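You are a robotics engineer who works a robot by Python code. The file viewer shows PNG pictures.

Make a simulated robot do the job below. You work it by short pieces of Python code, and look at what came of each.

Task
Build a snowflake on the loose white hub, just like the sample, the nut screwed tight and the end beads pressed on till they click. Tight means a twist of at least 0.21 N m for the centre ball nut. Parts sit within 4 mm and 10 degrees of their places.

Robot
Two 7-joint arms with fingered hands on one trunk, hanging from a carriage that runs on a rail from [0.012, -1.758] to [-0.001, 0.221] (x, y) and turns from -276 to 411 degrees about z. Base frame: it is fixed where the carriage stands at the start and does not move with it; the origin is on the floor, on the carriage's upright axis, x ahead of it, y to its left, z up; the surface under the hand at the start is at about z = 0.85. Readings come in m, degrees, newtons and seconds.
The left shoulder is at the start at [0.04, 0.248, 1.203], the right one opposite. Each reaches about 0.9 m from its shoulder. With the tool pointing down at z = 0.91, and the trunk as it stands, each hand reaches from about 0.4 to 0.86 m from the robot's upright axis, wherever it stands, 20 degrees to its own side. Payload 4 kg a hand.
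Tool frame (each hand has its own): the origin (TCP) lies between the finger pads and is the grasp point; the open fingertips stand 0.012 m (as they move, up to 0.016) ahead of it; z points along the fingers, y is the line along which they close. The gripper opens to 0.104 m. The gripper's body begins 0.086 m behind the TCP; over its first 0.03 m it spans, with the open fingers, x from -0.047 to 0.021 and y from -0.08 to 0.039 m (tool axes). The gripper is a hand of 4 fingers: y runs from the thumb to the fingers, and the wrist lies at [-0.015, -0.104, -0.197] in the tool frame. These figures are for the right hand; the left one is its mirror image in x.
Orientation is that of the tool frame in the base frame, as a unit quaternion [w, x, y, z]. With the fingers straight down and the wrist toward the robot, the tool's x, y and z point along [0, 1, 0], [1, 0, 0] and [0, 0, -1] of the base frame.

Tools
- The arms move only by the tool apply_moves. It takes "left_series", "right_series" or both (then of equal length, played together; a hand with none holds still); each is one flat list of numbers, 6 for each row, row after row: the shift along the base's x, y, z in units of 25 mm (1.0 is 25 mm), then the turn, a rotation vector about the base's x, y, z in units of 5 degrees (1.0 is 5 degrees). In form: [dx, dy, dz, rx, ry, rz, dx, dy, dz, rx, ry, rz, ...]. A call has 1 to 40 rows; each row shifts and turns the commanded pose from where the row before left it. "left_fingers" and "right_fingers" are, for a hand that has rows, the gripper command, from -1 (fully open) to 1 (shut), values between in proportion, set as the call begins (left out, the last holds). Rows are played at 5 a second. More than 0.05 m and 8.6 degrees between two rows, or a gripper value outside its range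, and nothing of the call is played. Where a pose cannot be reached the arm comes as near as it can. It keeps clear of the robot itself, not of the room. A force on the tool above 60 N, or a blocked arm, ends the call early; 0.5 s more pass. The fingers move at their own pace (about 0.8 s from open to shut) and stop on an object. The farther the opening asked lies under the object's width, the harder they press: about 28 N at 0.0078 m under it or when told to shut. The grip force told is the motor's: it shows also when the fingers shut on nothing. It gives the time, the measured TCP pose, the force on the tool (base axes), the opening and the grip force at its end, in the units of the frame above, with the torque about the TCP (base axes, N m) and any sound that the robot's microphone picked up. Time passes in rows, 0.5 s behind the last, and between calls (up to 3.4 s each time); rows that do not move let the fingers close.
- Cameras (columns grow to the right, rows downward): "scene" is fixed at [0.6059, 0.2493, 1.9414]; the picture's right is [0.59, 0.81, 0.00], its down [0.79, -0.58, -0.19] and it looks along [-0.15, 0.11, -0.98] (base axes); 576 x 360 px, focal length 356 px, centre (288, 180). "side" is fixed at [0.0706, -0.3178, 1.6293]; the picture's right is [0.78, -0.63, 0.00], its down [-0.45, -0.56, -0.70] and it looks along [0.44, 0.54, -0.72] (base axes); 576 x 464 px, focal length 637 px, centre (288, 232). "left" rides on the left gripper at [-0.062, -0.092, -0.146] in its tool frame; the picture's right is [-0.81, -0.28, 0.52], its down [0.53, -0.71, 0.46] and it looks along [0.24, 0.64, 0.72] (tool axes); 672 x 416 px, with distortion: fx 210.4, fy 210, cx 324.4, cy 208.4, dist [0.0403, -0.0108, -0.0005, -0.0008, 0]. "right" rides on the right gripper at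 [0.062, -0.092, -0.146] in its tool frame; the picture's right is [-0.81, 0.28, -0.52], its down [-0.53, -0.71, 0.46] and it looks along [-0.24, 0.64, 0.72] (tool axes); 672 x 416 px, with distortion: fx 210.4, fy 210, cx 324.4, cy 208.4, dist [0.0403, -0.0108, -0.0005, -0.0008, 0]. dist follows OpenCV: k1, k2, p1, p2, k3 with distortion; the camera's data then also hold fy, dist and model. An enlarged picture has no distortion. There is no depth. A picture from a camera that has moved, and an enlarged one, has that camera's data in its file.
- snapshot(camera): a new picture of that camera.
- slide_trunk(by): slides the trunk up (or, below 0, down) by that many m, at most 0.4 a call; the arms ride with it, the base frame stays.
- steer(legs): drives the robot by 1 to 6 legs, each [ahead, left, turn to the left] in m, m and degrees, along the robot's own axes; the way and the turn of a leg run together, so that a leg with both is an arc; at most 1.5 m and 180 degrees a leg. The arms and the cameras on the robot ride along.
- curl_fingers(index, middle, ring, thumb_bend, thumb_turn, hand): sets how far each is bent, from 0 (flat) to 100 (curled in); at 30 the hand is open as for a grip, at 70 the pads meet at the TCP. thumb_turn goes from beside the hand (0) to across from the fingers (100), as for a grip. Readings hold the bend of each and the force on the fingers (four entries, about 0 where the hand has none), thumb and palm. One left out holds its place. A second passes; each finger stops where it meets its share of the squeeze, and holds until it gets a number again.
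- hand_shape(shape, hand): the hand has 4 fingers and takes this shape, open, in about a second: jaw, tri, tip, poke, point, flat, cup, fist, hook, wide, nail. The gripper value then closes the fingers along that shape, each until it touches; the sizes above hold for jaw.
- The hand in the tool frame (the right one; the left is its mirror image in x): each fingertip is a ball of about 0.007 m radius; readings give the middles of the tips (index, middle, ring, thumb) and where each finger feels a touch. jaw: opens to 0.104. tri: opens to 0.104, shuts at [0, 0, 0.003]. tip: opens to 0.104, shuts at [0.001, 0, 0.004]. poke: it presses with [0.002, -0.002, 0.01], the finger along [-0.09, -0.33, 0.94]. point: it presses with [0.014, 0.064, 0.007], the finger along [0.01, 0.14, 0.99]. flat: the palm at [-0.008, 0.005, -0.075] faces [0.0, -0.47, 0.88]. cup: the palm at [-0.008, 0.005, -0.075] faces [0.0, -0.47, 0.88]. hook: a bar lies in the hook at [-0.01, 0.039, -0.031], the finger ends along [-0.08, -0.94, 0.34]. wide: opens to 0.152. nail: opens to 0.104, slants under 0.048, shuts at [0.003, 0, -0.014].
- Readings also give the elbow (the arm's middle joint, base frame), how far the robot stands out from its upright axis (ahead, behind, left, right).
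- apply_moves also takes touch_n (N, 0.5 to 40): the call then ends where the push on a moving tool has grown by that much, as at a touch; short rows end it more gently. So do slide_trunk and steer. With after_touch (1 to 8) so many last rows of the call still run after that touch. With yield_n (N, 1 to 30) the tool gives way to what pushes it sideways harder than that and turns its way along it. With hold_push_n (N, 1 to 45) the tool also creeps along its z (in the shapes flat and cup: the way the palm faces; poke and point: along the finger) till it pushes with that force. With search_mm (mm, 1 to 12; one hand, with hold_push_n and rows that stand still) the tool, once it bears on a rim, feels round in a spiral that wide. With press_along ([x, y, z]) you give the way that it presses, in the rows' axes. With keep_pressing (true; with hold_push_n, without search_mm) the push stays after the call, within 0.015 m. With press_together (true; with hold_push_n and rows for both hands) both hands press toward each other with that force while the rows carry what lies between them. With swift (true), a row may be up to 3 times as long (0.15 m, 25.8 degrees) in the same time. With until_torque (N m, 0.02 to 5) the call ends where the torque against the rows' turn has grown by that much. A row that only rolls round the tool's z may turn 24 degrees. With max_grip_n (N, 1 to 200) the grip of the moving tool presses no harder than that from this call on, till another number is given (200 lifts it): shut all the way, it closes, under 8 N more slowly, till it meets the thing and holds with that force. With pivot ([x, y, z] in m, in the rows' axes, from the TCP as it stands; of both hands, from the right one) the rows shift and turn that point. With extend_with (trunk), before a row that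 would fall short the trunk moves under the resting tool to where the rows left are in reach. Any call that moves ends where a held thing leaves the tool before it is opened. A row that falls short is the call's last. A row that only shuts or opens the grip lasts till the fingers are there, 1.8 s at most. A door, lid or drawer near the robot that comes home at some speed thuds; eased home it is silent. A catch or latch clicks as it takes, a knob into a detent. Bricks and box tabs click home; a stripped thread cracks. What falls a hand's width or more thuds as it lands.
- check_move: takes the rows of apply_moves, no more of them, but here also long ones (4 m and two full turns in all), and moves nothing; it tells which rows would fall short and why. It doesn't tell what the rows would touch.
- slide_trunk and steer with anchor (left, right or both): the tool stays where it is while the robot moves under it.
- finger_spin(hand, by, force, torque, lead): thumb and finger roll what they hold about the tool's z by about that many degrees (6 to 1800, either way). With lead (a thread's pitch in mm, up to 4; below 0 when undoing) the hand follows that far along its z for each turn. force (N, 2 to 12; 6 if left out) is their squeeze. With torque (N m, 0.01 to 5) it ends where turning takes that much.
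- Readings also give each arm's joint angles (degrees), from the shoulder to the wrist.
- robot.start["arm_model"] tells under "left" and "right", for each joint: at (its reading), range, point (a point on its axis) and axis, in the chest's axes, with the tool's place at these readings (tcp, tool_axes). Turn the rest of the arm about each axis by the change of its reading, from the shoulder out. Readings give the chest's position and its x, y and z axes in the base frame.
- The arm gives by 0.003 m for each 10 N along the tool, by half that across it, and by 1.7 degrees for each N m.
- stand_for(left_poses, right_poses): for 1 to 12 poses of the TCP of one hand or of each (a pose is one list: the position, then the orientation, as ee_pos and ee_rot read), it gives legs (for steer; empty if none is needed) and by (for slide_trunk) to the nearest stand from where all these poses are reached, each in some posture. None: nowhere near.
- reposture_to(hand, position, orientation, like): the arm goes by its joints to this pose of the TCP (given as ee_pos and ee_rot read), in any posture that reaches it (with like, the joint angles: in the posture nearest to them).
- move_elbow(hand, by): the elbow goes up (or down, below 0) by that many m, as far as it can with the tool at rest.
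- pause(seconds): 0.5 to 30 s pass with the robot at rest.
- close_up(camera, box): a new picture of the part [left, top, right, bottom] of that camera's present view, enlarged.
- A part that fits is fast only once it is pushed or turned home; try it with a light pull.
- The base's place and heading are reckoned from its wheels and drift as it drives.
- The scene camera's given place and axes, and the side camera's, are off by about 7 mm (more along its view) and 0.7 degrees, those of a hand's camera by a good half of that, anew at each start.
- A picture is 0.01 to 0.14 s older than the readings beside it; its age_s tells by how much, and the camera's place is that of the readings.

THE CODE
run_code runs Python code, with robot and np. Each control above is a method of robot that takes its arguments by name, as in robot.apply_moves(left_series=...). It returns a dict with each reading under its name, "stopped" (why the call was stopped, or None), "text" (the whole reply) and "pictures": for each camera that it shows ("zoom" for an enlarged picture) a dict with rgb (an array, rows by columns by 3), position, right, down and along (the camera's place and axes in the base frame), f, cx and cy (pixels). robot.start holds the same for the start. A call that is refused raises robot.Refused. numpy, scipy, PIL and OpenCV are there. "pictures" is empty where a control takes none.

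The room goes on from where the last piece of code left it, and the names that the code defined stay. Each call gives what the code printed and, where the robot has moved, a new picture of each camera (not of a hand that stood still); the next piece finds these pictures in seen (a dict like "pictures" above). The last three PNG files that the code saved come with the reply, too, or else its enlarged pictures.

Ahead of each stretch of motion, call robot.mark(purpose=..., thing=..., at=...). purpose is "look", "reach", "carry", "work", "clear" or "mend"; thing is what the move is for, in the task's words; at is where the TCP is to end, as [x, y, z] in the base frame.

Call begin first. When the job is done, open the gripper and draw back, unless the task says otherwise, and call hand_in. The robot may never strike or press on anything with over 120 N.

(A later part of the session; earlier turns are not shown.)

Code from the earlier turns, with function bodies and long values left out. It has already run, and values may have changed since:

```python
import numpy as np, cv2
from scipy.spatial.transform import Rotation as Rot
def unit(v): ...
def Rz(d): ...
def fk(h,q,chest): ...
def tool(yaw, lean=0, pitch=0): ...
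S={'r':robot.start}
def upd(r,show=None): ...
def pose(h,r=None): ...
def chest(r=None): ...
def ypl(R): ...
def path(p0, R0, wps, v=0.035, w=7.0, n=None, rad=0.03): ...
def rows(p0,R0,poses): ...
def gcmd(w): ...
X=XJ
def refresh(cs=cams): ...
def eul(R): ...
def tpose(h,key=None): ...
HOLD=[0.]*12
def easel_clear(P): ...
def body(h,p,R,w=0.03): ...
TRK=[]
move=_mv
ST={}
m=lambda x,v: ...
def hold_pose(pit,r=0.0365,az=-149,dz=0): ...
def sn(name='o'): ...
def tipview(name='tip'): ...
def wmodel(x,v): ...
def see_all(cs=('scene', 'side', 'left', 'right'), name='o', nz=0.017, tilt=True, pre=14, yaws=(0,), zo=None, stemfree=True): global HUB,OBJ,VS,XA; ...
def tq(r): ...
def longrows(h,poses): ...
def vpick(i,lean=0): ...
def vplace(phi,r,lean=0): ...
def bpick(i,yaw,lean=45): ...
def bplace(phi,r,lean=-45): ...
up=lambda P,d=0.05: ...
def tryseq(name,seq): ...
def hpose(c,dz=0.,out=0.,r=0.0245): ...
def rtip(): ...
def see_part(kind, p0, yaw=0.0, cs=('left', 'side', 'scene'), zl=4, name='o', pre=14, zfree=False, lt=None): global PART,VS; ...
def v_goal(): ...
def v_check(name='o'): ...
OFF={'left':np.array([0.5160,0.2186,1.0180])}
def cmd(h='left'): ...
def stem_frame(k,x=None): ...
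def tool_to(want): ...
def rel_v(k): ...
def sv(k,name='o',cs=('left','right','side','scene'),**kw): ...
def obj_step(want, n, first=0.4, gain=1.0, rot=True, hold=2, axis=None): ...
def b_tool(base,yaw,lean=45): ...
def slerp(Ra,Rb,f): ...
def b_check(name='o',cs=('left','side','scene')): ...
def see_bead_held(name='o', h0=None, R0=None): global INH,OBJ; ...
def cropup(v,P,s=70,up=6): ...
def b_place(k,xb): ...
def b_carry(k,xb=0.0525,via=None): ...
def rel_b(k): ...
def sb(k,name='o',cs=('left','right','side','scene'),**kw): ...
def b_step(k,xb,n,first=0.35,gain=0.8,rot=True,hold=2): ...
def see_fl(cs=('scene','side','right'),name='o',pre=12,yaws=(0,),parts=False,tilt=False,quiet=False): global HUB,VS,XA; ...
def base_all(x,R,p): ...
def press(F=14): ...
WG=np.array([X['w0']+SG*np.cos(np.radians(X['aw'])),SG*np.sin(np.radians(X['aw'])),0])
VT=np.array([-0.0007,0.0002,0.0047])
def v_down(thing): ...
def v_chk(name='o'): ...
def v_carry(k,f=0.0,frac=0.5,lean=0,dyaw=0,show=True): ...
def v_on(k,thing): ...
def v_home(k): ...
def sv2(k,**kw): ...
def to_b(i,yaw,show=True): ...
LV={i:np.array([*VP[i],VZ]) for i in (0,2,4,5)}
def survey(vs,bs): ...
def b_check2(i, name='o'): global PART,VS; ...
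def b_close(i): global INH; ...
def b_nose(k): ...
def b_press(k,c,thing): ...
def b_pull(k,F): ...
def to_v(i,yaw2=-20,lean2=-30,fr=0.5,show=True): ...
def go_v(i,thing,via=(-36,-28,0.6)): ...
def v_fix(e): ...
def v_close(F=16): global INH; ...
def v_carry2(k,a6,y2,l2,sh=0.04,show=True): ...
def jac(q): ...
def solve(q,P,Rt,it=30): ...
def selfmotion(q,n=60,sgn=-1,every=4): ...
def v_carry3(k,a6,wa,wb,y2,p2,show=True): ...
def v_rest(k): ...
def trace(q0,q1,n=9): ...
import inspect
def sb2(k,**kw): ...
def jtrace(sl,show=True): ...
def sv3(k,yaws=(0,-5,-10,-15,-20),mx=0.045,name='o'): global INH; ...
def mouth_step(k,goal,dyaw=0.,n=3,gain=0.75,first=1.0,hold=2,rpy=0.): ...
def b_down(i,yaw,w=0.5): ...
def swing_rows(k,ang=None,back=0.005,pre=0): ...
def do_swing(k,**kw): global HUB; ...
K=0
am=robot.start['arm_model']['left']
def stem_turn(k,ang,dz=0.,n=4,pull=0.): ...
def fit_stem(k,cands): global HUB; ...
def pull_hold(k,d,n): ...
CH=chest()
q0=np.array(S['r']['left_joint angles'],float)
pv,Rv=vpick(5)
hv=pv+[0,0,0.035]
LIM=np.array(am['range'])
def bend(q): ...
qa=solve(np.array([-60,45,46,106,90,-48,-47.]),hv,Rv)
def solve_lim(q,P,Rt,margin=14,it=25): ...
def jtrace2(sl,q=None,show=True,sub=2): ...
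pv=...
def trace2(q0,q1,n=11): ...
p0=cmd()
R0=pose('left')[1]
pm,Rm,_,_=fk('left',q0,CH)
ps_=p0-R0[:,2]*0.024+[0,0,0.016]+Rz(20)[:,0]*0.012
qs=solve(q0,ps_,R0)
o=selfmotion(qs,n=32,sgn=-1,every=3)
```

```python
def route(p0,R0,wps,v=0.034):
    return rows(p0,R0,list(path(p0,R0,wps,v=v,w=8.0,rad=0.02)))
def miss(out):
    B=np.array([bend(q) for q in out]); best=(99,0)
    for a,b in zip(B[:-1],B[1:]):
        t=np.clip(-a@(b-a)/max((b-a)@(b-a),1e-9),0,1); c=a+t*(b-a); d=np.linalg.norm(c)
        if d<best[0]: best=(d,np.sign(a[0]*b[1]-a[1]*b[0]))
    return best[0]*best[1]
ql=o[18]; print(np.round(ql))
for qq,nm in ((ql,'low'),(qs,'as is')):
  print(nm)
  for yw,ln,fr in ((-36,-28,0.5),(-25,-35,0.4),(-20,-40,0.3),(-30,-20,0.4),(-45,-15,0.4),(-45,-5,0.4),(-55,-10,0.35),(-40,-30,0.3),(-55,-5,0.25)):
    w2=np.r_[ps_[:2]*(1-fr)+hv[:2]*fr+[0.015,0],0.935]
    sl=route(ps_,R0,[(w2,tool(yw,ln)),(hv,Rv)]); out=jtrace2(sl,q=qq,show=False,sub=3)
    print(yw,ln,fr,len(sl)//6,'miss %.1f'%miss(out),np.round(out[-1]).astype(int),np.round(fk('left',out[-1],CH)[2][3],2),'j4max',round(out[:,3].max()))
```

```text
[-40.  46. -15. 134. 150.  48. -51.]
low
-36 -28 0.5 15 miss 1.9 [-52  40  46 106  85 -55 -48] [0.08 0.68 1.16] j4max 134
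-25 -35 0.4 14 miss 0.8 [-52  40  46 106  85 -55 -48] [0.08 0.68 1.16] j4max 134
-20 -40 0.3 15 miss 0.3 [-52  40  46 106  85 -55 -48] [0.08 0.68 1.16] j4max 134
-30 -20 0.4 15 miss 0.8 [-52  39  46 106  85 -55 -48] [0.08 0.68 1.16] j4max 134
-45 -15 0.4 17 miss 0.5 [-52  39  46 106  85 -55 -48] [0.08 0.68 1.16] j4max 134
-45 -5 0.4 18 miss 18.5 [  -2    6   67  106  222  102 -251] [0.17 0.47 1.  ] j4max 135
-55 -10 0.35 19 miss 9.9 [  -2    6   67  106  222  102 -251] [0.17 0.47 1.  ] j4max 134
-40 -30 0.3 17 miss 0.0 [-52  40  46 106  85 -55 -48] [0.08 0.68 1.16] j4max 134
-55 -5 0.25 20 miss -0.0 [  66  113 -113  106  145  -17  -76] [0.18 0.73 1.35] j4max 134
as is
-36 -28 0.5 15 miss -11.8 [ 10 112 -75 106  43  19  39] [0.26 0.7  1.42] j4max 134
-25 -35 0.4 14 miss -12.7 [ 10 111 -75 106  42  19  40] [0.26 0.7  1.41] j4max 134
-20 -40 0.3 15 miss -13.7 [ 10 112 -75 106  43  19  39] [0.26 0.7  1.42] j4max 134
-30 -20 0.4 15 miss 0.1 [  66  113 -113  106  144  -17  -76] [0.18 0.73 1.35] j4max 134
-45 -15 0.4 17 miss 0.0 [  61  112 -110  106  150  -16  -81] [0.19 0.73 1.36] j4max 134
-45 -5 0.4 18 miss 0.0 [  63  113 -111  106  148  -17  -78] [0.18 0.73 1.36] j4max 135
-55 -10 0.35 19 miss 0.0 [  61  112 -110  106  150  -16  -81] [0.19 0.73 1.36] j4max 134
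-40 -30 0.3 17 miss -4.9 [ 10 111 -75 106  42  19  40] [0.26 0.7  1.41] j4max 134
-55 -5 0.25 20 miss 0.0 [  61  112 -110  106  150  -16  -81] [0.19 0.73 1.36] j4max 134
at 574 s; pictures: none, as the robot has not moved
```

```python
r=robot.pause(seconds=4); upd(r); print(r['left_force'],r['left_finger forces'])
p0=cmd(); R0=pose('left')[1]
w1=p0-R0[:,2]*0.012; ps_=p0-R0[:,2]*0.026+[0,0,0.018]+Rz(20)[:,0]*0.008
robot.mark(purpose='clear',thing='teal end bead',at=list(ps_))
r=move(left_series=[0.]*12+rows(p0,R0,[(p0-R0[:,2]*0.005,R0),(p0-R0[:,2]*0.016+[0,0,0.004],R0),(ps_,R0)]),left_fingers=gcmd(0.0225))
pv,Rv=vpick(5); robot.mark(purpose='reach',thing='teal V',at=list(pv))
r=robot.move_elbow(hand='left',by=-0.085); upd(r); print(r['left_joint angles'],r['left_elbow'],pose('left')[0]-cmd(),r['stopped'])
ST['ay1']=1.1
see_fl(parts=True,name='fl',cs=('scene','side','right'))
CH=chest(); hv=pv+[0,0,0.035]; p0=cmd(); R0=pose('left')[1]
for yw,ln,fr in ((-33,-28,0.4),(-25,-35,0.4),(-30,-20,0.4),(-40,-25,0.4),(-40,-35,0.4)):
    w2=np.r_[p0[:2]*(1-fr)+hv[:2]*fr+[0.015,0],0.94]
    sl=route(p0,R0,[(w2,tool(yw,ln)),(hv,Rv)]); out=jtrace2(sl,show=False,sub=3)
    print(yw,ln,fr,len(sl)//6,'miss %.1f'%miss(out),np.round(out[-1]).astype(int),robot.check_move(left_series=sl)['text'][:40])
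```

```text
[0.6, -1.7, -0.4] [11.2, 0.0, 0.0, 0.0, 11.5, 0.1]
left 581.0 stop: None [0.4331 0.2715 0.9113] [ 23.55 -44.56  -0.41] F [0.0, -0.9, 0.0] w 0.0211 ff [0.0, 0.0, 0.0, 0.0, 0.0, 0.1] elbow [0.2945, 0.6742, 1.2128]
[-40.8, 46.7, -14.2, 135.0, 150.1, 48.4, -50.9] [0.1213, 0.6692, 1.1307] [ 0.0014 -0.0002  0.0014] None
  hub [0.4788 0.1535 0.8692] [53.69  0.    0.  ] 
  yaw [-0.4  1.1 -0.7  1.2  1.8  1.5] droop [-0.5 -0.6 -0.6  0.2  0.  -0.5] lift [-0.2 -0.3 -0.1  0.  -0.1 -0.3]
  V {4: np.float64(21.4), 3: np.float64(21.5), 2: np.float64(21.6), 1: np.float64(21.6)} bead {4: np.float64(35.2), 3: np.float64(34.9), 2: np.float64(35.3), 1: np.float64(35.0)}
-33 -28 0.4 15 miss 2.2 [-52  40  46 105  85 -55 -48] every row is in reach
left fingertips at
-25 -35 0.4 14 miss 0.9 [-52  40  46 105  85 -55 -48] every row is in reach
left fingertips at
-30 -20 0.4 15 miss 0.7 [-52  40  46 105  85 -55 -48] every row is in reach
left fingertips at
-40 -25 0.4 16 miss 0.4 [-52  40  46 105  85 -55 -48] every row is in reach
left fingertips at
-40 -35 0.4 16 miss 0.0 [-52  40  46 105  85 -55 -48] every row is in reach
left fingertips at
at 584 s; pictures: scene, left, side, fl.png
```

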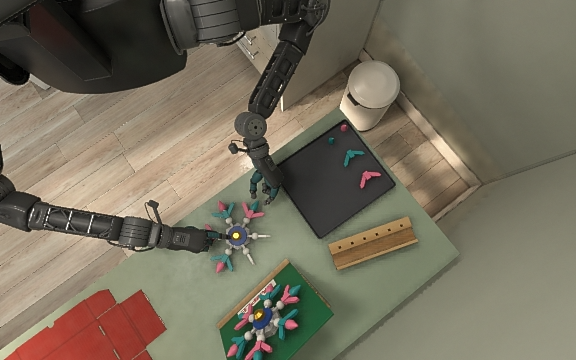

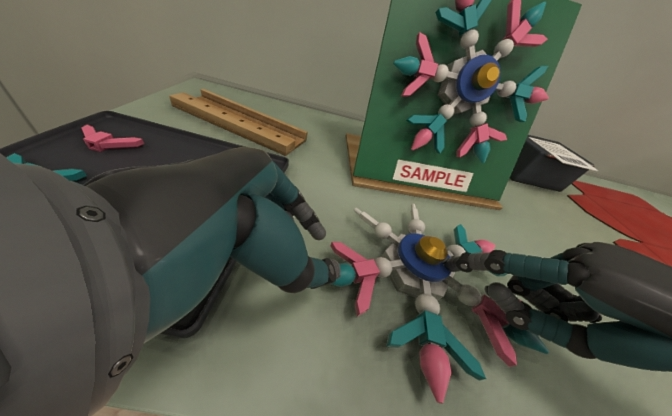

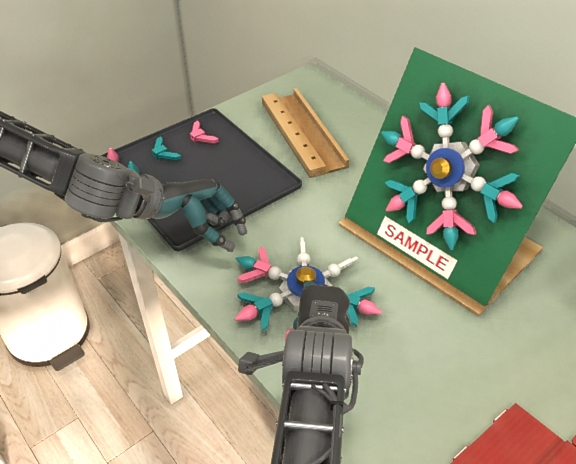

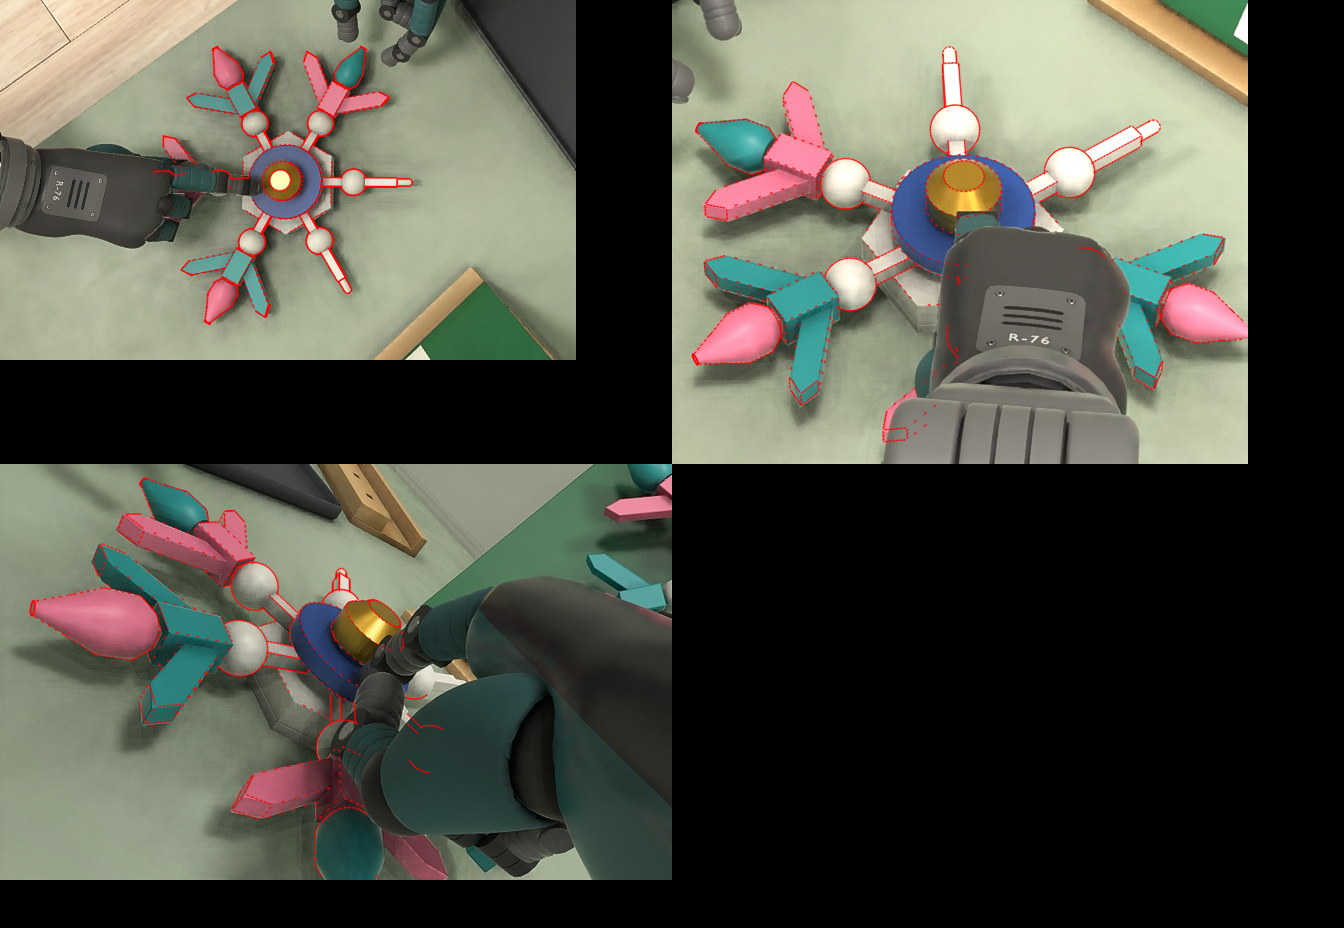

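```python
VI=5
w2=np.r_[p0[:2]*0.6+hv[:2]*0.4+[0.015,0],0.94]
sl=route(p0,R0,[(w2,tool(-32,-28)),(hv,Rv)])
r=move(left_series=sl+HOLD,left_fingers=gcmd(0.0235)); print(r['left_joint angles'],r['right_force'])
see_part('v',LV[VI],-1.36); print('tpose-cmd',tpose('left')[0]-cmd())
```

```text
left 588.5 stop: None [0.498  0.6091 0.906 ] [-40.46  -0.1   -0.21] F [-0.04, -0.19, 0.02] w 0.0221 ff [0.0, 0.1, 0.1, 0.0, 0.0, 0.0] elbow [0.3096, 0.6624, 1.4334]
[-15.4, 115.9, -58.6, 105.5, 65.6, 26.6, 24.6] [-1.0, 0.5, 22.2]
 views: le:98/0.22 si:114/0.28 sc:113/0.29
  ox=479.81(0.15), oy=588.08(0.18), ao3=-0.04(0.11)
  part [0.4798 0.5881 0.8631] -1.4 tool err [-0.0002 -0.002   0.0002]
tpose-cmd [ 0.0059 -0.0046  0.0032]
at 590 s; pictures: scene, right, left, side, o.png
```

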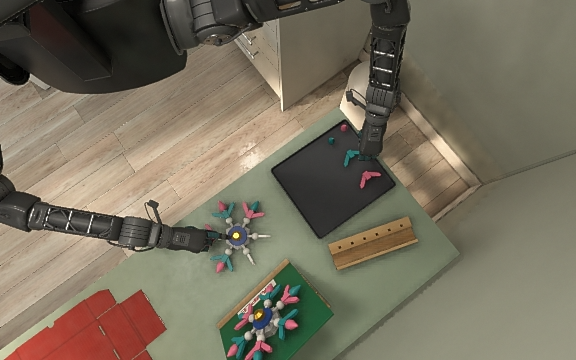

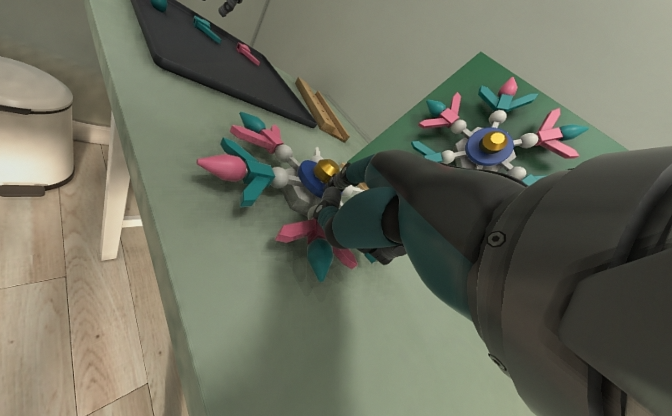

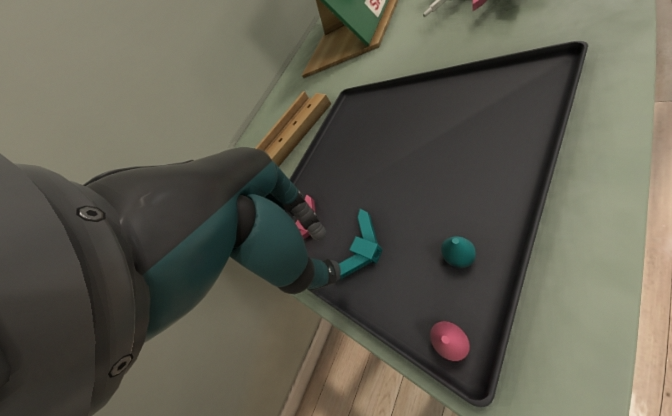

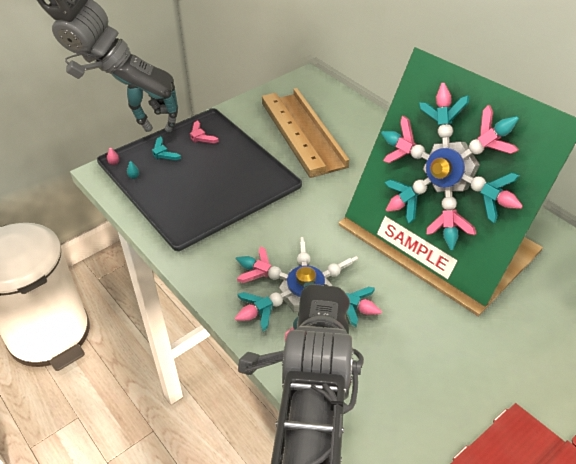

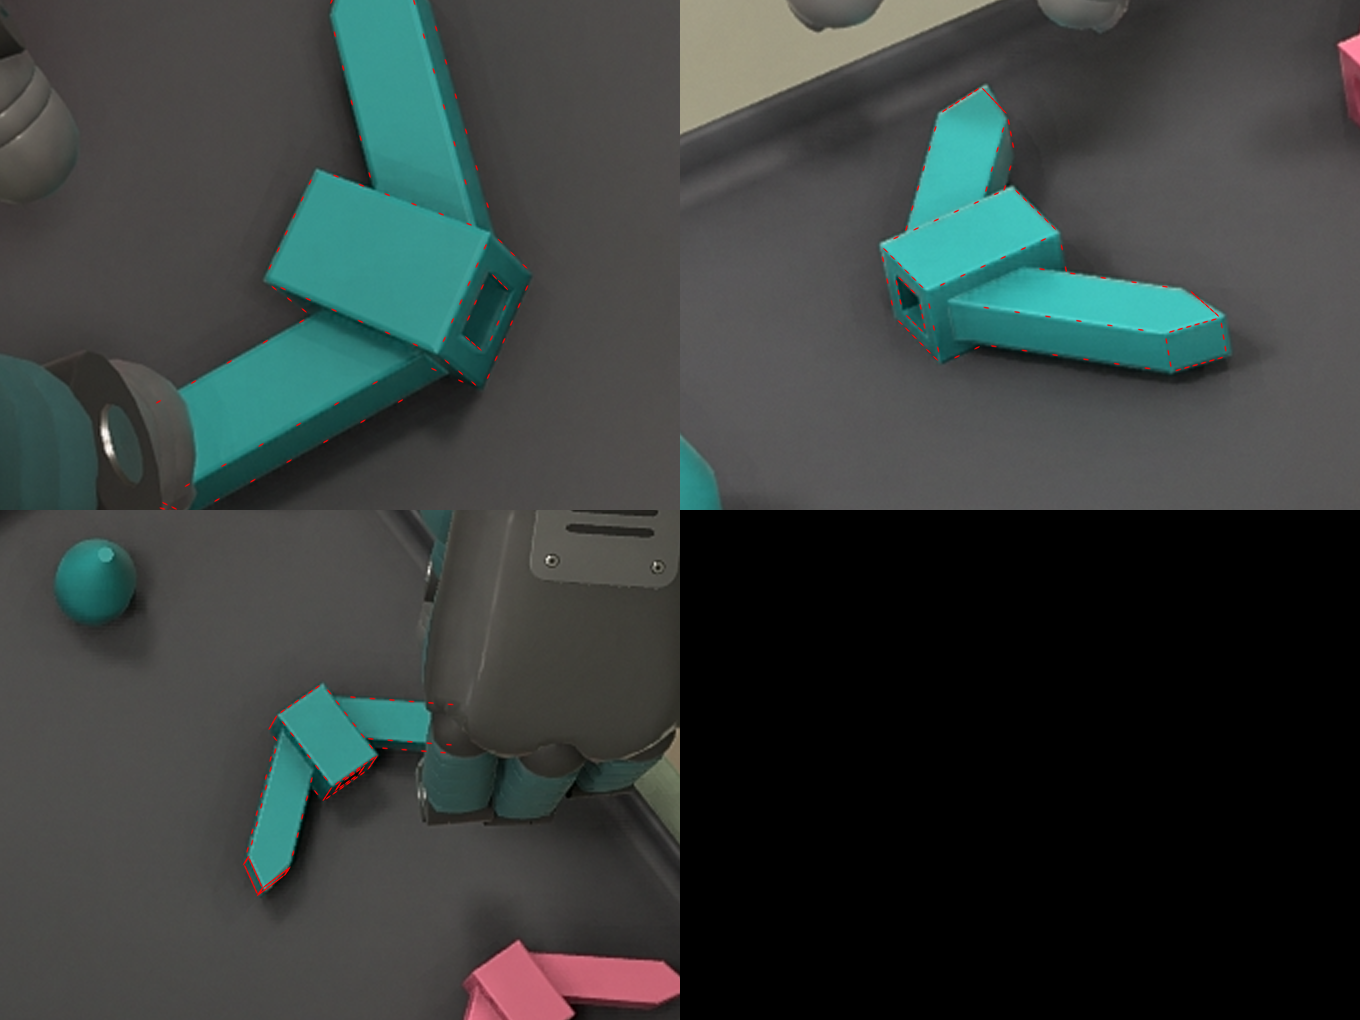

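```python
def sweep(q,n=70,sgn=-1,step=2.5):
    J,P,Rt,pts=jac(q); prev=None; out=[]
    for i in range(n):
        J,p,R,pts=jac(q)
        # swivel of the first four joints with the wrist point fixed
        _,_,pts,axs=fk('left',q,CH); W=pts[5]; Jw=np.cross(axs[:4],W-pts[:4]).T; nv=np.linalg.svd(Jw)[2][-1]
        de=np.cross(axs[:3],pts[3]-pts[:3]).T@nv[:3]
        if prev is None: nv=nv*np.sign(de[2]*sgn)
        elif nv@prev<0: nv=-nv
        prev=nv; q=q.copy(); q[:4]+=nv*step
        for _ in range(3):
            _,_,p2,a2=fk('left',q,CH); Jw=np.cross(a2[:4],p2[5]-p2[:4]).T; q[:4]+=np.degrees(np.linalg.pinv(Jw)@(W0-p2[5]))
        _,_,p2,a2=fk('left',q,CH); out.append((q[:4].copy(),p2[3],np.degrees(np.arccos(np.clip(a2[4]@A7,-1,1)))))
    return out
CH=chest(); q0=np.array(S['r']['left_joint angles'],float)
def via_info(P,R,show=True):
    global W0,A7
    q=q0.copy(); p,Rq,_,_=fk('left',q,CH)
    for t in np.linspace(0,1,12)[1:]: q=solve(q,p+(P-p)*t,slerp(Rq,R,t))
    _,_,pts,axs=fk('left',q,CH); W0=pts[5]; A7=axs[6]*np.sign(axs[6]@axs[4])
    sh=pts[1]; ax=unit(W0-sh); m=np.degrees(np.arccos(A7@ax*np.sign(axs[4]@ax)))-np.degrees(np.arccos(abs(axs[4]@ax)))
    dn=sweep(q,70,-1); up=sweep(q,25,1); i=int(np.argmin([o[2] for o in dn])); j=int(np.argmin([o[2] for o in up])); best=dn[i] if dn[i][2]<up[j][2] else up[j]
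    low=[o for o in dn if o[1][2]<1.2]
    if show: print(P,ypl(R),'arrive',np.round(q).astype(int),'z %.2f'%pts[3][2],'miss %.1f'%m,'at z %.2f'%best[1][2],'j at 1.2:',np.round(low[0][0]) if low else None)
    return m
for y in (0.46,0.42,0.38):
    for yw in (-41,-50,-58):
        via_info(np.array([0.505,y,0.94]),tool(yw))
via_info(np.array([0.505,0.375,0.95]),tool(-52,-6,5))
```

```text
[0.505 0.46  0.94 ] [-41.   0.   0.] arrive [-17 120 -41 124 124  13 -27] z 1.45 miss -6.5 at z 1.42 j at 1.2: None
[0.505 0.46  0.94 ] [-50.   0.   0.] arrive [ -6 114 -46 121  71   4  14] z 1.43 miss 1.4 at z 1.42 j at 1.2: [ 127.  126. -144.  121.]
[0.505 0.46  0.94 ] [-58.   0.   0.] arrive [-21 120 -38 118  58  14  26] z 1.45 miss 8.2 at z 1.42 j at 1.2: None
[0.505 0.42  0.94 ] [-41.   0.   0.] arrive [-29 124 -29 126 137  18 -33] z 1.46 miss -12.4 at z 1.42 j at 1.2: None
[0.505 0.42  0.94 ] [-50.   0.   0.] arrive [ 23 103 -65 124  66 -12  13] z 1.37 miss -4.4 at z 1.42 j at 1.2: [ 130.  122. -150.  124.]
[0.505 0.42  0.94 ] [-58.   0.   0.] arrive [-20 116 -32 121  62   5  22] z 1.44 miss 2.6 at z 1.42 j at 1.2: None
[0.505 0.38  0.94 ] [-41.   0.   0.] arrive [-38 130 -19 128 147  23 -37] z 1.46 miss -18.1 at z 1.42 j at 1.2: None
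[0.505 0.38  0.94 ] [-50.   0.   0.] arrive [ 37  97 -74 125  55 -21  23] z 1.34 miss -9.9 at z 1.38 j at 1.2: [ 137.  118. -159.  125.]
[0.505 0.38  0.94 ] [-58.   0.   0.] arrive [-16 106 -27 123  67  -8  13] z 1.39 miss -2.8 at z 1.42 j at 1.2: None
[0.505 0.375 0.95 ] [-52.  -6.   5.] arrive [-33 124 -17 122  67   2  36] z 1.45 miss 0.7 at z 1.45 j at 1.2: None
at 590 s; pictures: none, as the robot has not moved
```

```python
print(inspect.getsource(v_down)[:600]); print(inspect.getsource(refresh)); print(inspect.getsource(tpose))
r=robot.snapshot(camera='left'); print([k for k in r.keys()]); print(r['text'][:600])
print(pose('left')[0],cmd(),tpose('left')[0]); print(TRK[-3:],OFF)
```

```text
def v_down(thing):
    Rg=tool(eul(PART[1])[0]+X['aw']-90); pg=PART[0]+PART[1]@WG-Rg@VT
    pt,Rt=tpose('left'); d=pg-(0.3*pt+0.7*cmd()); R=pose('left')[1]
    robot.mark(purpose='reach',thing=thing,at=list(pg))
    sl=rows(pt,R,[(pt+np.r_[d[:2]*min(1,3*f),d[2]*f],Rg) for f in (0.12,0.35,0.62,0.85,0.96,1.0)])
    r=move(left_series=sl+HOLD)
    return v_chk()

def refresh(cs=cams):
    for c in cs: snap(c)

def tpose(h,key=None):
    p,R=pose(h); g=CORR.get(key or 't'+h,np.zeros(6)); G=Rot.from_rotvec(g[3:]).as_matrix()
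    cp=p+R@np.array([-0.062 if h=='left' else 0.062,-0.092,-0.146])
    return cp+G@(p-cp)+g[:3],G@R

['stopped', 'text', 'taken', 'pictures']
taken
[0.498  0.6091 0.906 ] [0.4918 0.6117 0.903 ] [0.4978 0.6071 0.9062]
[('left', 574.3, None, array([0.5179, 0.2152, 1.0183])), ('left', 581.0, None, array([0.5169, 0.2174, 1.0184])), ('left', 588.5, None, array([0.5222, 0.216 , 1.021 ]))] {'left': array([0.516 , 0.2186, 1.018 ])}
at 590 s; pictures: none, as the robot has not moved
```

```python
pic=r['pictures']['left']; p,R=pose('left'); print(np.array(pic['position'])-R@np.array([-0.062,-0.092,-0.146]), pic['along'], R@np.array([0.24,0.64,0.72]))
print(S['r']['text'])
```

```text
[0.4962 0.6092 0.9047] [ 0.6497 -0.235  -0.7229] [ 0.6439 -0.2353 -0.7181]
t: 588.5
left_ee_pos: [0.498, 0.6091, 0.906]
left_ee_rot: [0.002, 0.908, 0.419, 0.0]
left_force: [-0.4, 0.5, -0.6]
left_mean force: [-0.04, -0.19, 0.02]
left_moment: [-0.03, 0.01, 0.03]
left_width: 0.0221
left_gripper_force: 0.0
left_shape: tip
left_bend: [60.0, 93.0, 95.0, 61.0, 100.0]
left_finger forces: [0.0, 0.1, 0.1, 0.0, 0.0, 0.0]
left_fingertips: [[0.0, 0.0185, 0.0049], [0.0084, -0.0033, -0.0483], [0.0242, -0.0072, -0.0555], [-0.0004, -0.0203, 0.0032]]
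left_joint angles: [-15.4, 115.9, -58.6, 105.5, 65.6, 26.6, 24.6]
left_elbow: [0.3096, 0.6624, 1.4334]
right_ee_pos: [0.4343, 0.0788, 0.8684]
right_ee_rot: [0.054, 0.392, 0.909, 0.133]
right_force: [-1.0, 0.5, 22.2]
right_mean force: [-0.17, -0.14, 21.97]
right_still pressing with: 22
right_moment: [1.15, -0.79, 0.02]
right_width: 0.0
right_gripper_force: 0.1
right_shape: point
right_bend: [29.0, 100.0, 100.0, 98.0, 87.0]
right_finger forces: [22.6, 0.0, 0.0, 0.0, 0.1, 0.1]
right_fingertips: [[0.0142, 0.063, -0.0006], [-0.0107, -0.0072, -0.0576], [-0.0251, -0.0091, -0.0623], [0.0178, 0.0301, -0.0267]]
right_touch: [[0.0142, 0.0624, 0.0042], -, -, -]
right_joint angles: [46.2, 30.2, -84.6, 96.5, 49.2, -24.5, 1.7]
right_elbow: [0.0685, -0.2586, 1.119]
left joints allow a turn about the tool's z of: [270.0, -10.0]
trunk travel left (down, up): [-0.445, 0.318]
robot x, y, heading: [-0.0019, 0.1981, -24.3]
stands out: [0.489, 0.094, 0.682, 0.453]
chest position: [0.0012, 0.1987, 1.3243]
chest axes: [[0.9083, -0.4182, 0.0011], [0.4182, 0.9083, 0.0003], [-0.0011, 0.0002, 1.0]]
at 590 s; pictures: none, as the robot has not moved
```

```python
def v_down(thing,base=None):
    Rg=tool(eul(PART[1])[0]+X['aw']-90); pg=PART[0]+PART[1]@WG-Rg@VT
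    pt,Rt=tpose('left'); d=pg-((0.3*pt+0.7*cmd()) if base is None else base); R=pose('left')[1]
    robot.mark(purpose='reach',thing=thing,at=list(pg))
    sl=rows(pt,R,[(pt+np.r_[d[:2]*min(1,3*f),d[2]*f],Rg) for f in (0.12,0.35,0.62,0.85,0.96,1.0)])
    r=move(left_series=sl+HOLD); print(r['left_joint angles'])
    return v_chk()
e=v_down('teal V',base=0.55*np.array([0.496,0.6072,0.905])+0.45*cmd())
```

```text
left 591.5 stop: None [0.4923 0.6126 0.8681] [-40.82  -0.06   0.15] F [0.06, 0.15, 0.17] w 0.0221 ff [0.0, 0.0, 0.0, 0.1, 0.1, 0.0] elbow [0.3084, 0.6773, 1.3967]
[-16.9, 109.2, -56.9, 100.9, 63.3, 24.8, 23.2]
 views: le:107/0.23 si:114/0.35 sc:108/0.31
  ox=479.80(0.15), oy=587.96(0.18), ao3=0.11(0.11)
  part [0.4798 0.588  0.8631] -1.29 tool err [-0.0007 -0.      0.0001]
  wing point in tool [-0.6  0.8  5.1] tpose-cmd [ 1.8 -2.3  1.5]
at 592 s; pictures: scene, right, left, side, o.png
```

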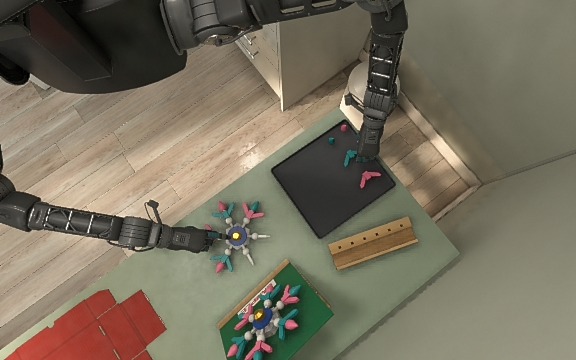

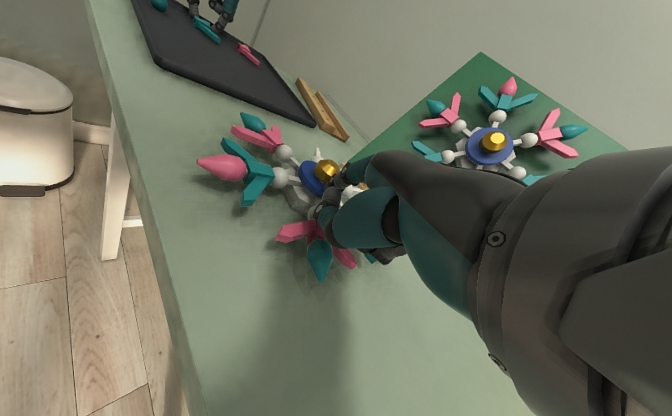

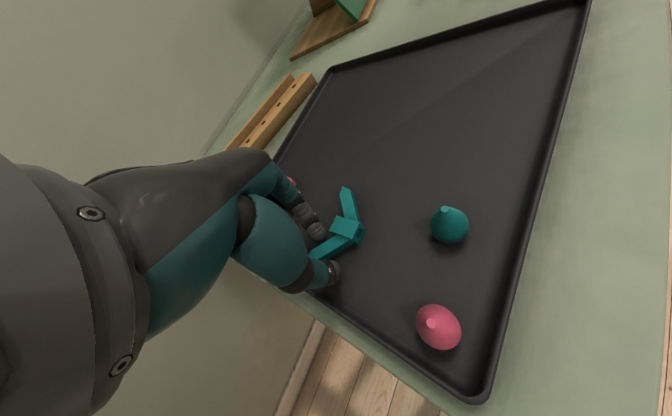

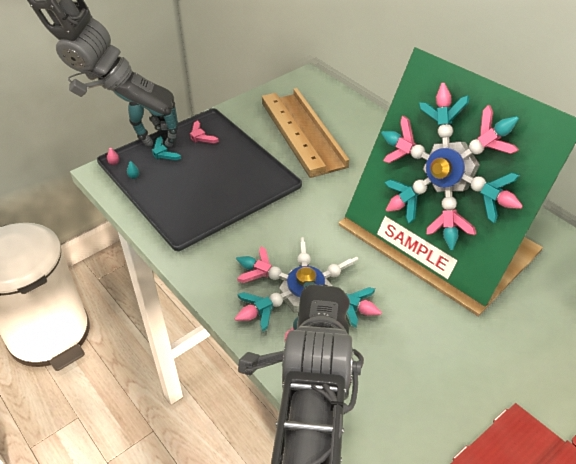

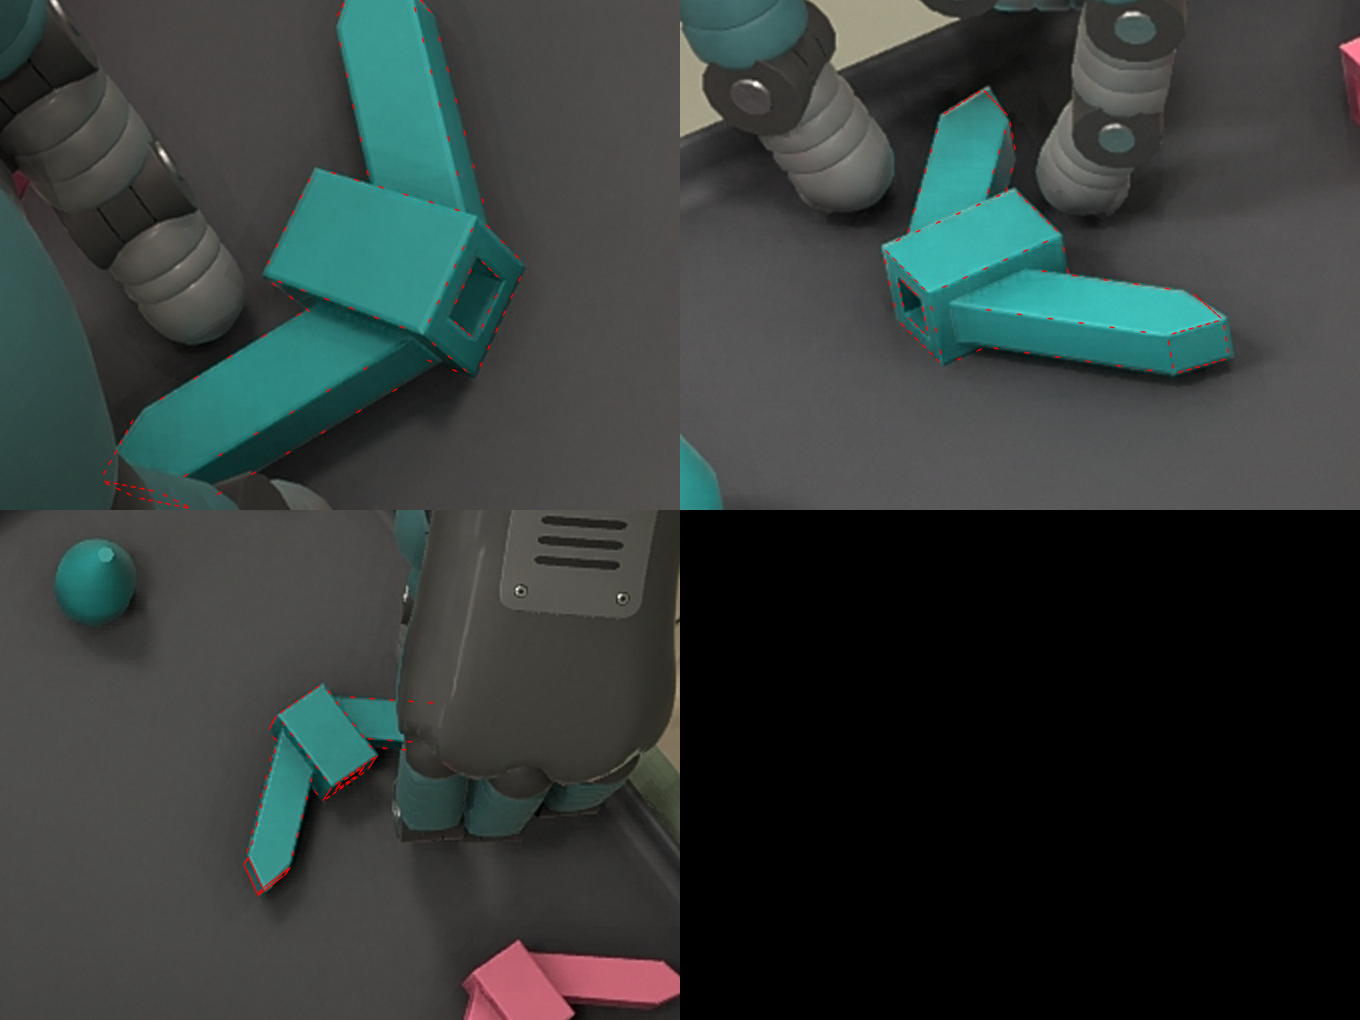

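```python
v_close(F=10); del LV[VI]
see_fl(name=None)
CH=chest(); q0=np.array(S['r']['left_joint angles'],float)
def miss_at(P,R):
    q=q0.copy(); p,Rq,_,_=fk('left',q,CH)
    for t in np.linspace(0,1,12)[1:]: q=solve(q,p+(P-p)*t,slerp(Rq,R,t))
    _,_,pts,axs=fk('left',q,CH); W=pts[5]; A=axs[6]*np.sign(axs[6]@axs[4]); ax=unit(W-pts[1])
    return np.degrees(np.arccos(A@ax*np.sign(axs[4]@ax)))-np.degrees(np.arccos(abs(axs[4]@ax)))
from scipy.optimize import brentq
for y in (0.50,0.47,0.44,0.41):
    P=np.array([0.505,y,0.935]); yw=brentq(lambda a:miss_at(P,tool(a)),-70,-30); print(y,round(yw,1)); via_info(P,tool(yw))
sl,pw,ok=v_carry(K,f=0.15,frac=0.5)
```

```text
left 593.4 stop: None [0.4923 0.6126 0.8682] [-40.82  -0.06   0.15] F [0.08, 0.1, -0.09] w 0.0051 ff [9.5, 0.0, 0.0, 0.1, 9.6, 0.0] elbow [0.3084, 0.6773, 1.3967]
[[-0.0016, 0.0052, 0.0043], None, None, [-0.0005, -0.0058, 0.0031]]
  coarse [4.32 4.31 2.6 ] [-0.0263  0.0061  0.0054] [-3.86  1.89 -0.06]
 views: le:94/0.29
  ox=479.73(0.31), oy=588.73(0.15), oz=862.85(0.49), ao1=-0.03(0.36), ao2=0.10(0.33), ao3=-0.01(0.16)
  held: in tool [-0.0263  0.0061  0.0054] ypr [-3.87  1.99 -0.1 ]
  hub [0.4787 0.1535 0.8692] [53.57  0.    0.  ] 
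  yaw [-0.4  1.  -0.7  1.2  1.6  1.4] droop [-0.6 -0.7 -0.6  0.1 -0.3 -0.6] lift [-0.1 -0.3 -0.1 -0.  -0.5 -0.3]
0.5 -41.7
[0.505 0.5   0.935] [-41.74   0.     0.  ] arrive [  6 113 -60 120  91   4  -4] z 1.43 miss -0.0 at z 1.42 j at 1.2: [ 123.  131. -140.  120.]
0.47 -47.0
[0.505 0.47  0.935] [-46.97   0.     0.  ] arrive [  5 110 -56 121  78   0   5] z 1.42 miss -0.0 at z 1.42 j at 1.2: [ 127.  128. -144.  121.]
0.44 -52.1
[0.505 0.44  0.935] [-52.05   0.     0.  ] arrive [ -6 111 -44 121  69   0  14] z 1.42 miss -0.0 at z 1.41 j at 1.2: None
0.41 -56.9
[0.505 0.41  0.935] [-56.93   0.     0.  ] arrive [-18 111 -32 121  63   0  19] z 1.42 miss 0.0 at z 1.41 j at 1.2: None
0.15 0.5 0 0 16 every row is in reach
at 593 s; pictures: scene, left, side, held.png
```

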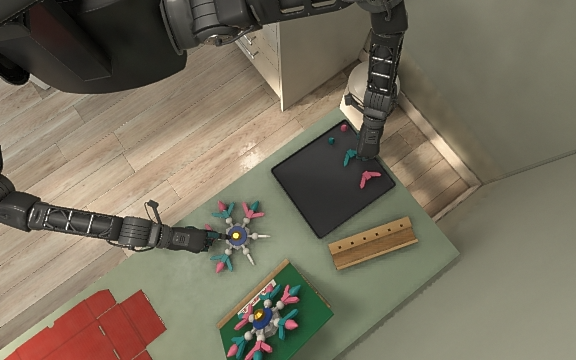

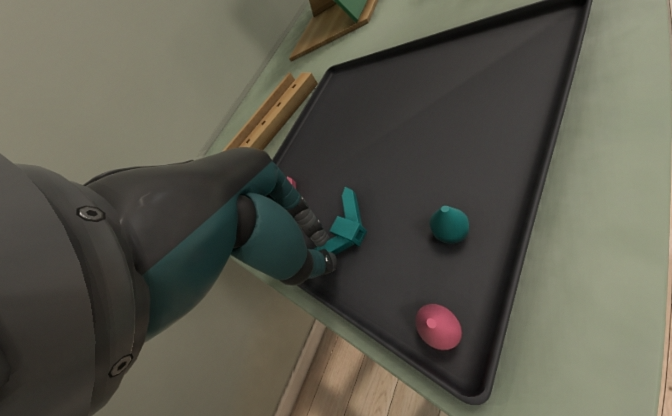

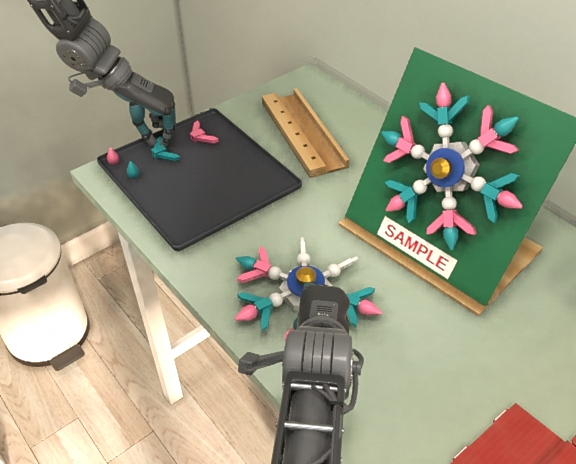

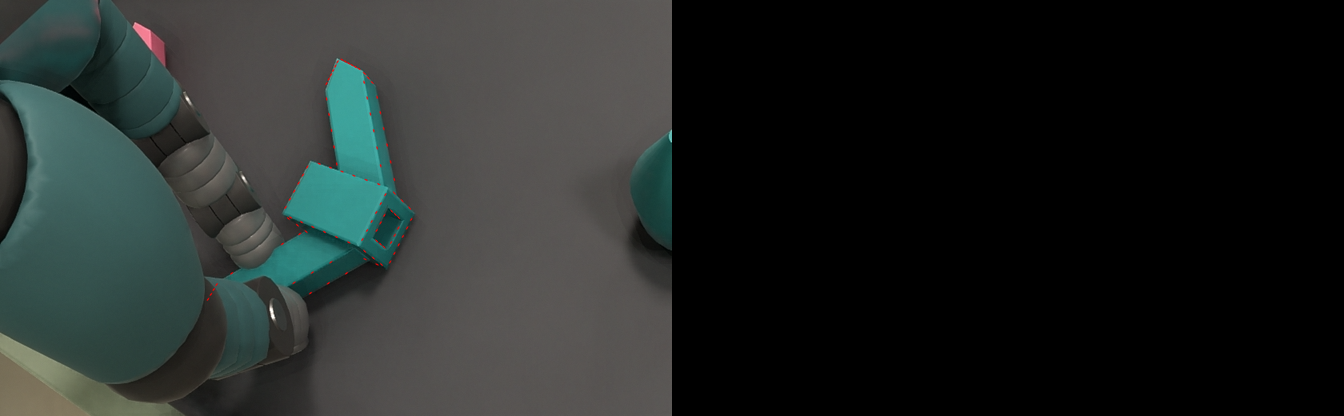

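```python
p0=cmd(); R0=pose('left')[1]; P=np.array([0.505,0.44,0.935]); Rm=tool(-52)
sl=rows(p0,R0,path(p0,R0,[(p0+[0,0,0.04],R0),(P,Rm)],v=0.032,rad=0.02))
robot.mark(purpose='carry',thing='teal V',at=list(pw))
r=move(left_series=sl+HOLD); q0=np.array(r['left_joint angles'],float); print(q0,pose('left')[0]-cmd())
CH=chest(); p,R,pts,axs=fk('left',q0,CH); W0=pts[5]; A7=axs[6]*np.sign(axs[6]@axs[4])
for o_ in sweep(q0,40,-1)[::3]: print(np.round(o_[0]),np.round(o_[1],3),round(o_[2],1))
```

```text
left 595.7 stop: None [0.5074 0.4391 0.9391] [-52.3    0.29   0.14] F [-0.27, -0.59, -0.21] w 0.0051 ff [9.5, 0.0, 0.0, 0.0, 9.4, 0.1] elbow [0.3043, 0.6728, 1.4225]
[ -8.5 112.1 -41.6 121.3  68.    0.7  16.1] [ 0.0024 -0.0009  0.0041]
[ -7. 111. -43. 121.] [0.299 0.675 1.419] 0.5
[ -1. 109. -47. 121.] [0.29  0.683 1.409] 3.1
[  5. 108. -51. 121.] [0.282 0.69  1.4  ] 5.4
[ 11. 106. -56. 121.] [0.275 0.695 1.393] 7.3
[ 17. 105. -61. 121.] [0.27  0.699 1.386] 9.1
[ 23. 105. -65. 121.] [0.264 0.703 1.379] 10.6
[ 28. 104. -70. 121.] [0.26  0.706 1.373] 12.1
[ 34. 104. -75. 121.] [0.255 0.708 1.367] 13.4
[ 40. 103. -80. 121.] [0.251 0.711 1.362] 14.7
[ 45. 103. -85. 121.] [0.247 0.713 1.356] 15.9
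[ 51. 103. -90. 121.] [0.243 0.715 1.351] 17.1
[ 57. 103. -95. 121.] [0.239 0.716 1.345] 18.3
[  62.  103. -100.  121.] [0.235 0.718 1.34 ] 19.5
[  68.  104. -104.  121.] [0.231 0.72  1.334] 20.8
at 596 s; pictures: scene, left, side
```

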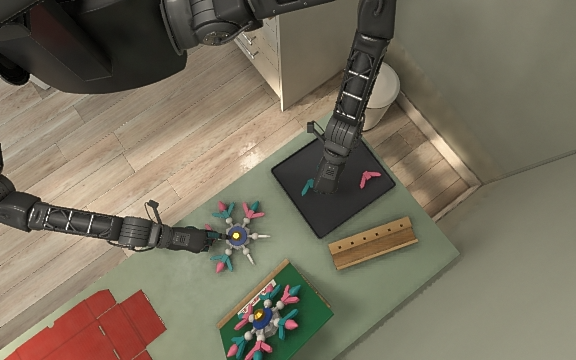

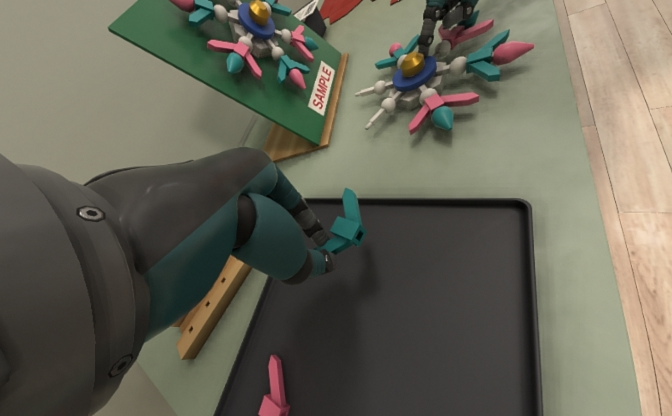

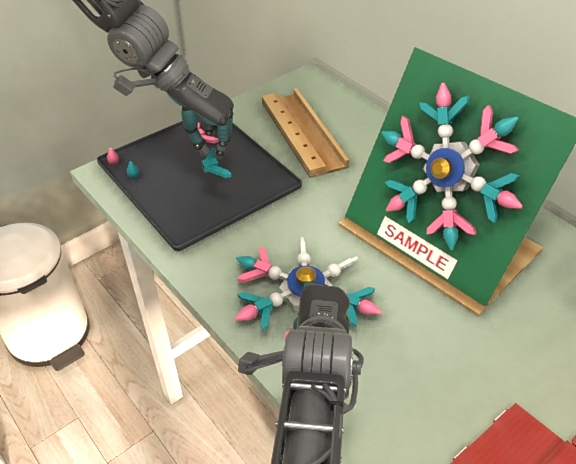

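```python
r=robot.move_elbow(hand='left',by=-0.075); upd(r); print(r['left_joint angles'],r['left_elbow'],pose('left')[0]-cmd(),r['stopped'])
CH=chest(); sl,pw,ok=v_rest(K); jtrace2(sl)
```

```text
[-8.6, 112.2, -41.7, 121.2, 67.9, 0.8, 16.1] [0.3043, 0.6728, 1.4225] [ 0.0024 -0.0005  0.0039] None
every row is in reach
   j5 [62 44 32 26 23 21 20 19 16 14 13] 
   j6 [ -8 -17 -26 -36 -46 -56 -65 -75 -82 -87 -89] 
   end [ 33  56 -66 116  13 -89 101] [0.35 0.58 1.16]
at 596 s; pictures: scene, right, side
```

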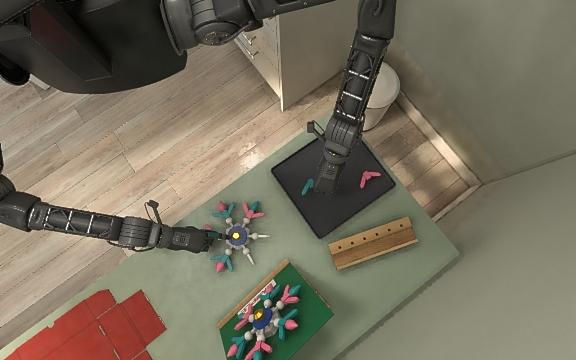

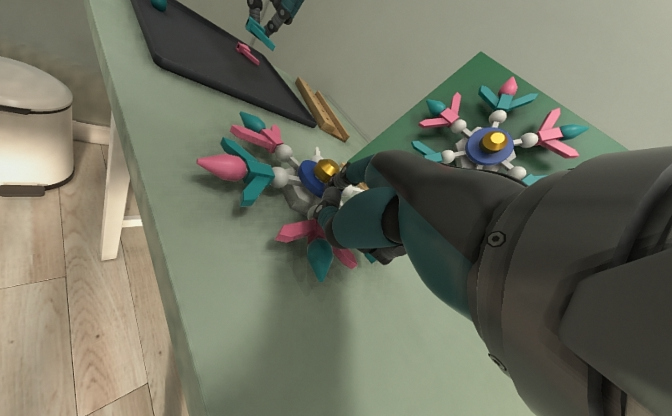

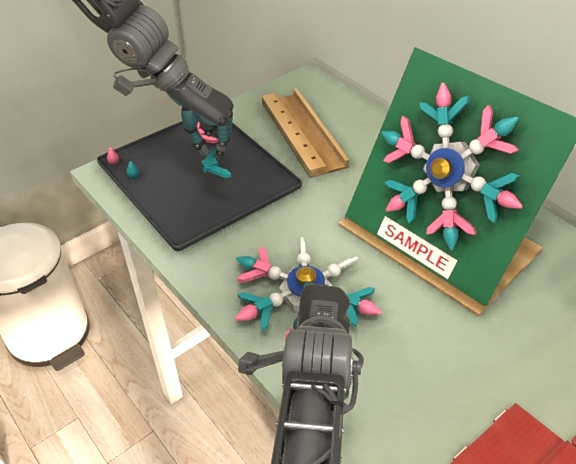

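```python
r=move(left_series=sl[:24]); print(r['left_joint angles'])
if r['left_joint angles'][5]<-10:
    ok=robot.check_move(left_series=sl[24:])['text'].startswith('every row'); print(ok)
    if ok:
        r=move(left_series=sl[24:]+HOLD); print(r['left_joint angles'],r['left_fingertips'][0],r['left_fingertips'][3])
        c,f,e=sv2(K)
```

```text
left 597.8 stop: None [0.5306 0.3791 0.9243] [-27.58   0.9   -0.28] F [-0.4, 0.2, -1.1] w 0.0054 ff [9.5, 0.0, 0.0, 0.1, 9.5, 0.0] elbow [0.2938, 0.6954, 1.3095]
[29.1, 91.8, -66.8, 125.8, 26.2, -35.8, 66.6]
True
left 600.5 stop: None [0.5374 0.2694 0.8795] [16.13  1.77 -1.97] F [-0.16, -0.1, -0.12] w 0.0069 ff [9.5, 0.1, 0.0, 0.1, 9.6, 0.0] elbow [0.3542, 0.5829, 1.1538]
[32.4, 55.0, -66.5, 115.6, 12.8, -88.8, 101.3] [-0.0022, 0.0095, 0.0038] [-0.0001, -0.0123, 0.003]
  coarse [3.88 2.39 3.88] [-0.028   0.0042  0.0075] [50.22  0.05 -0.48]
  search -2.8 mm -0.8 deg (score 3.84 vs mean 2.63); hub [0.4792 0.1535 0.8692] [53.54  0.    0.  ] in tool [-0.0285  0.0019  0.0042]
  V centre [60.1 -0.1  1.2] mouth [48.1  0.4  1.4] ypr [-2.42  1.09  1.49] | tpose-cmd [2.2 0.7 0.3]
at 601 s; pictures: scene, left, side, o.png
```

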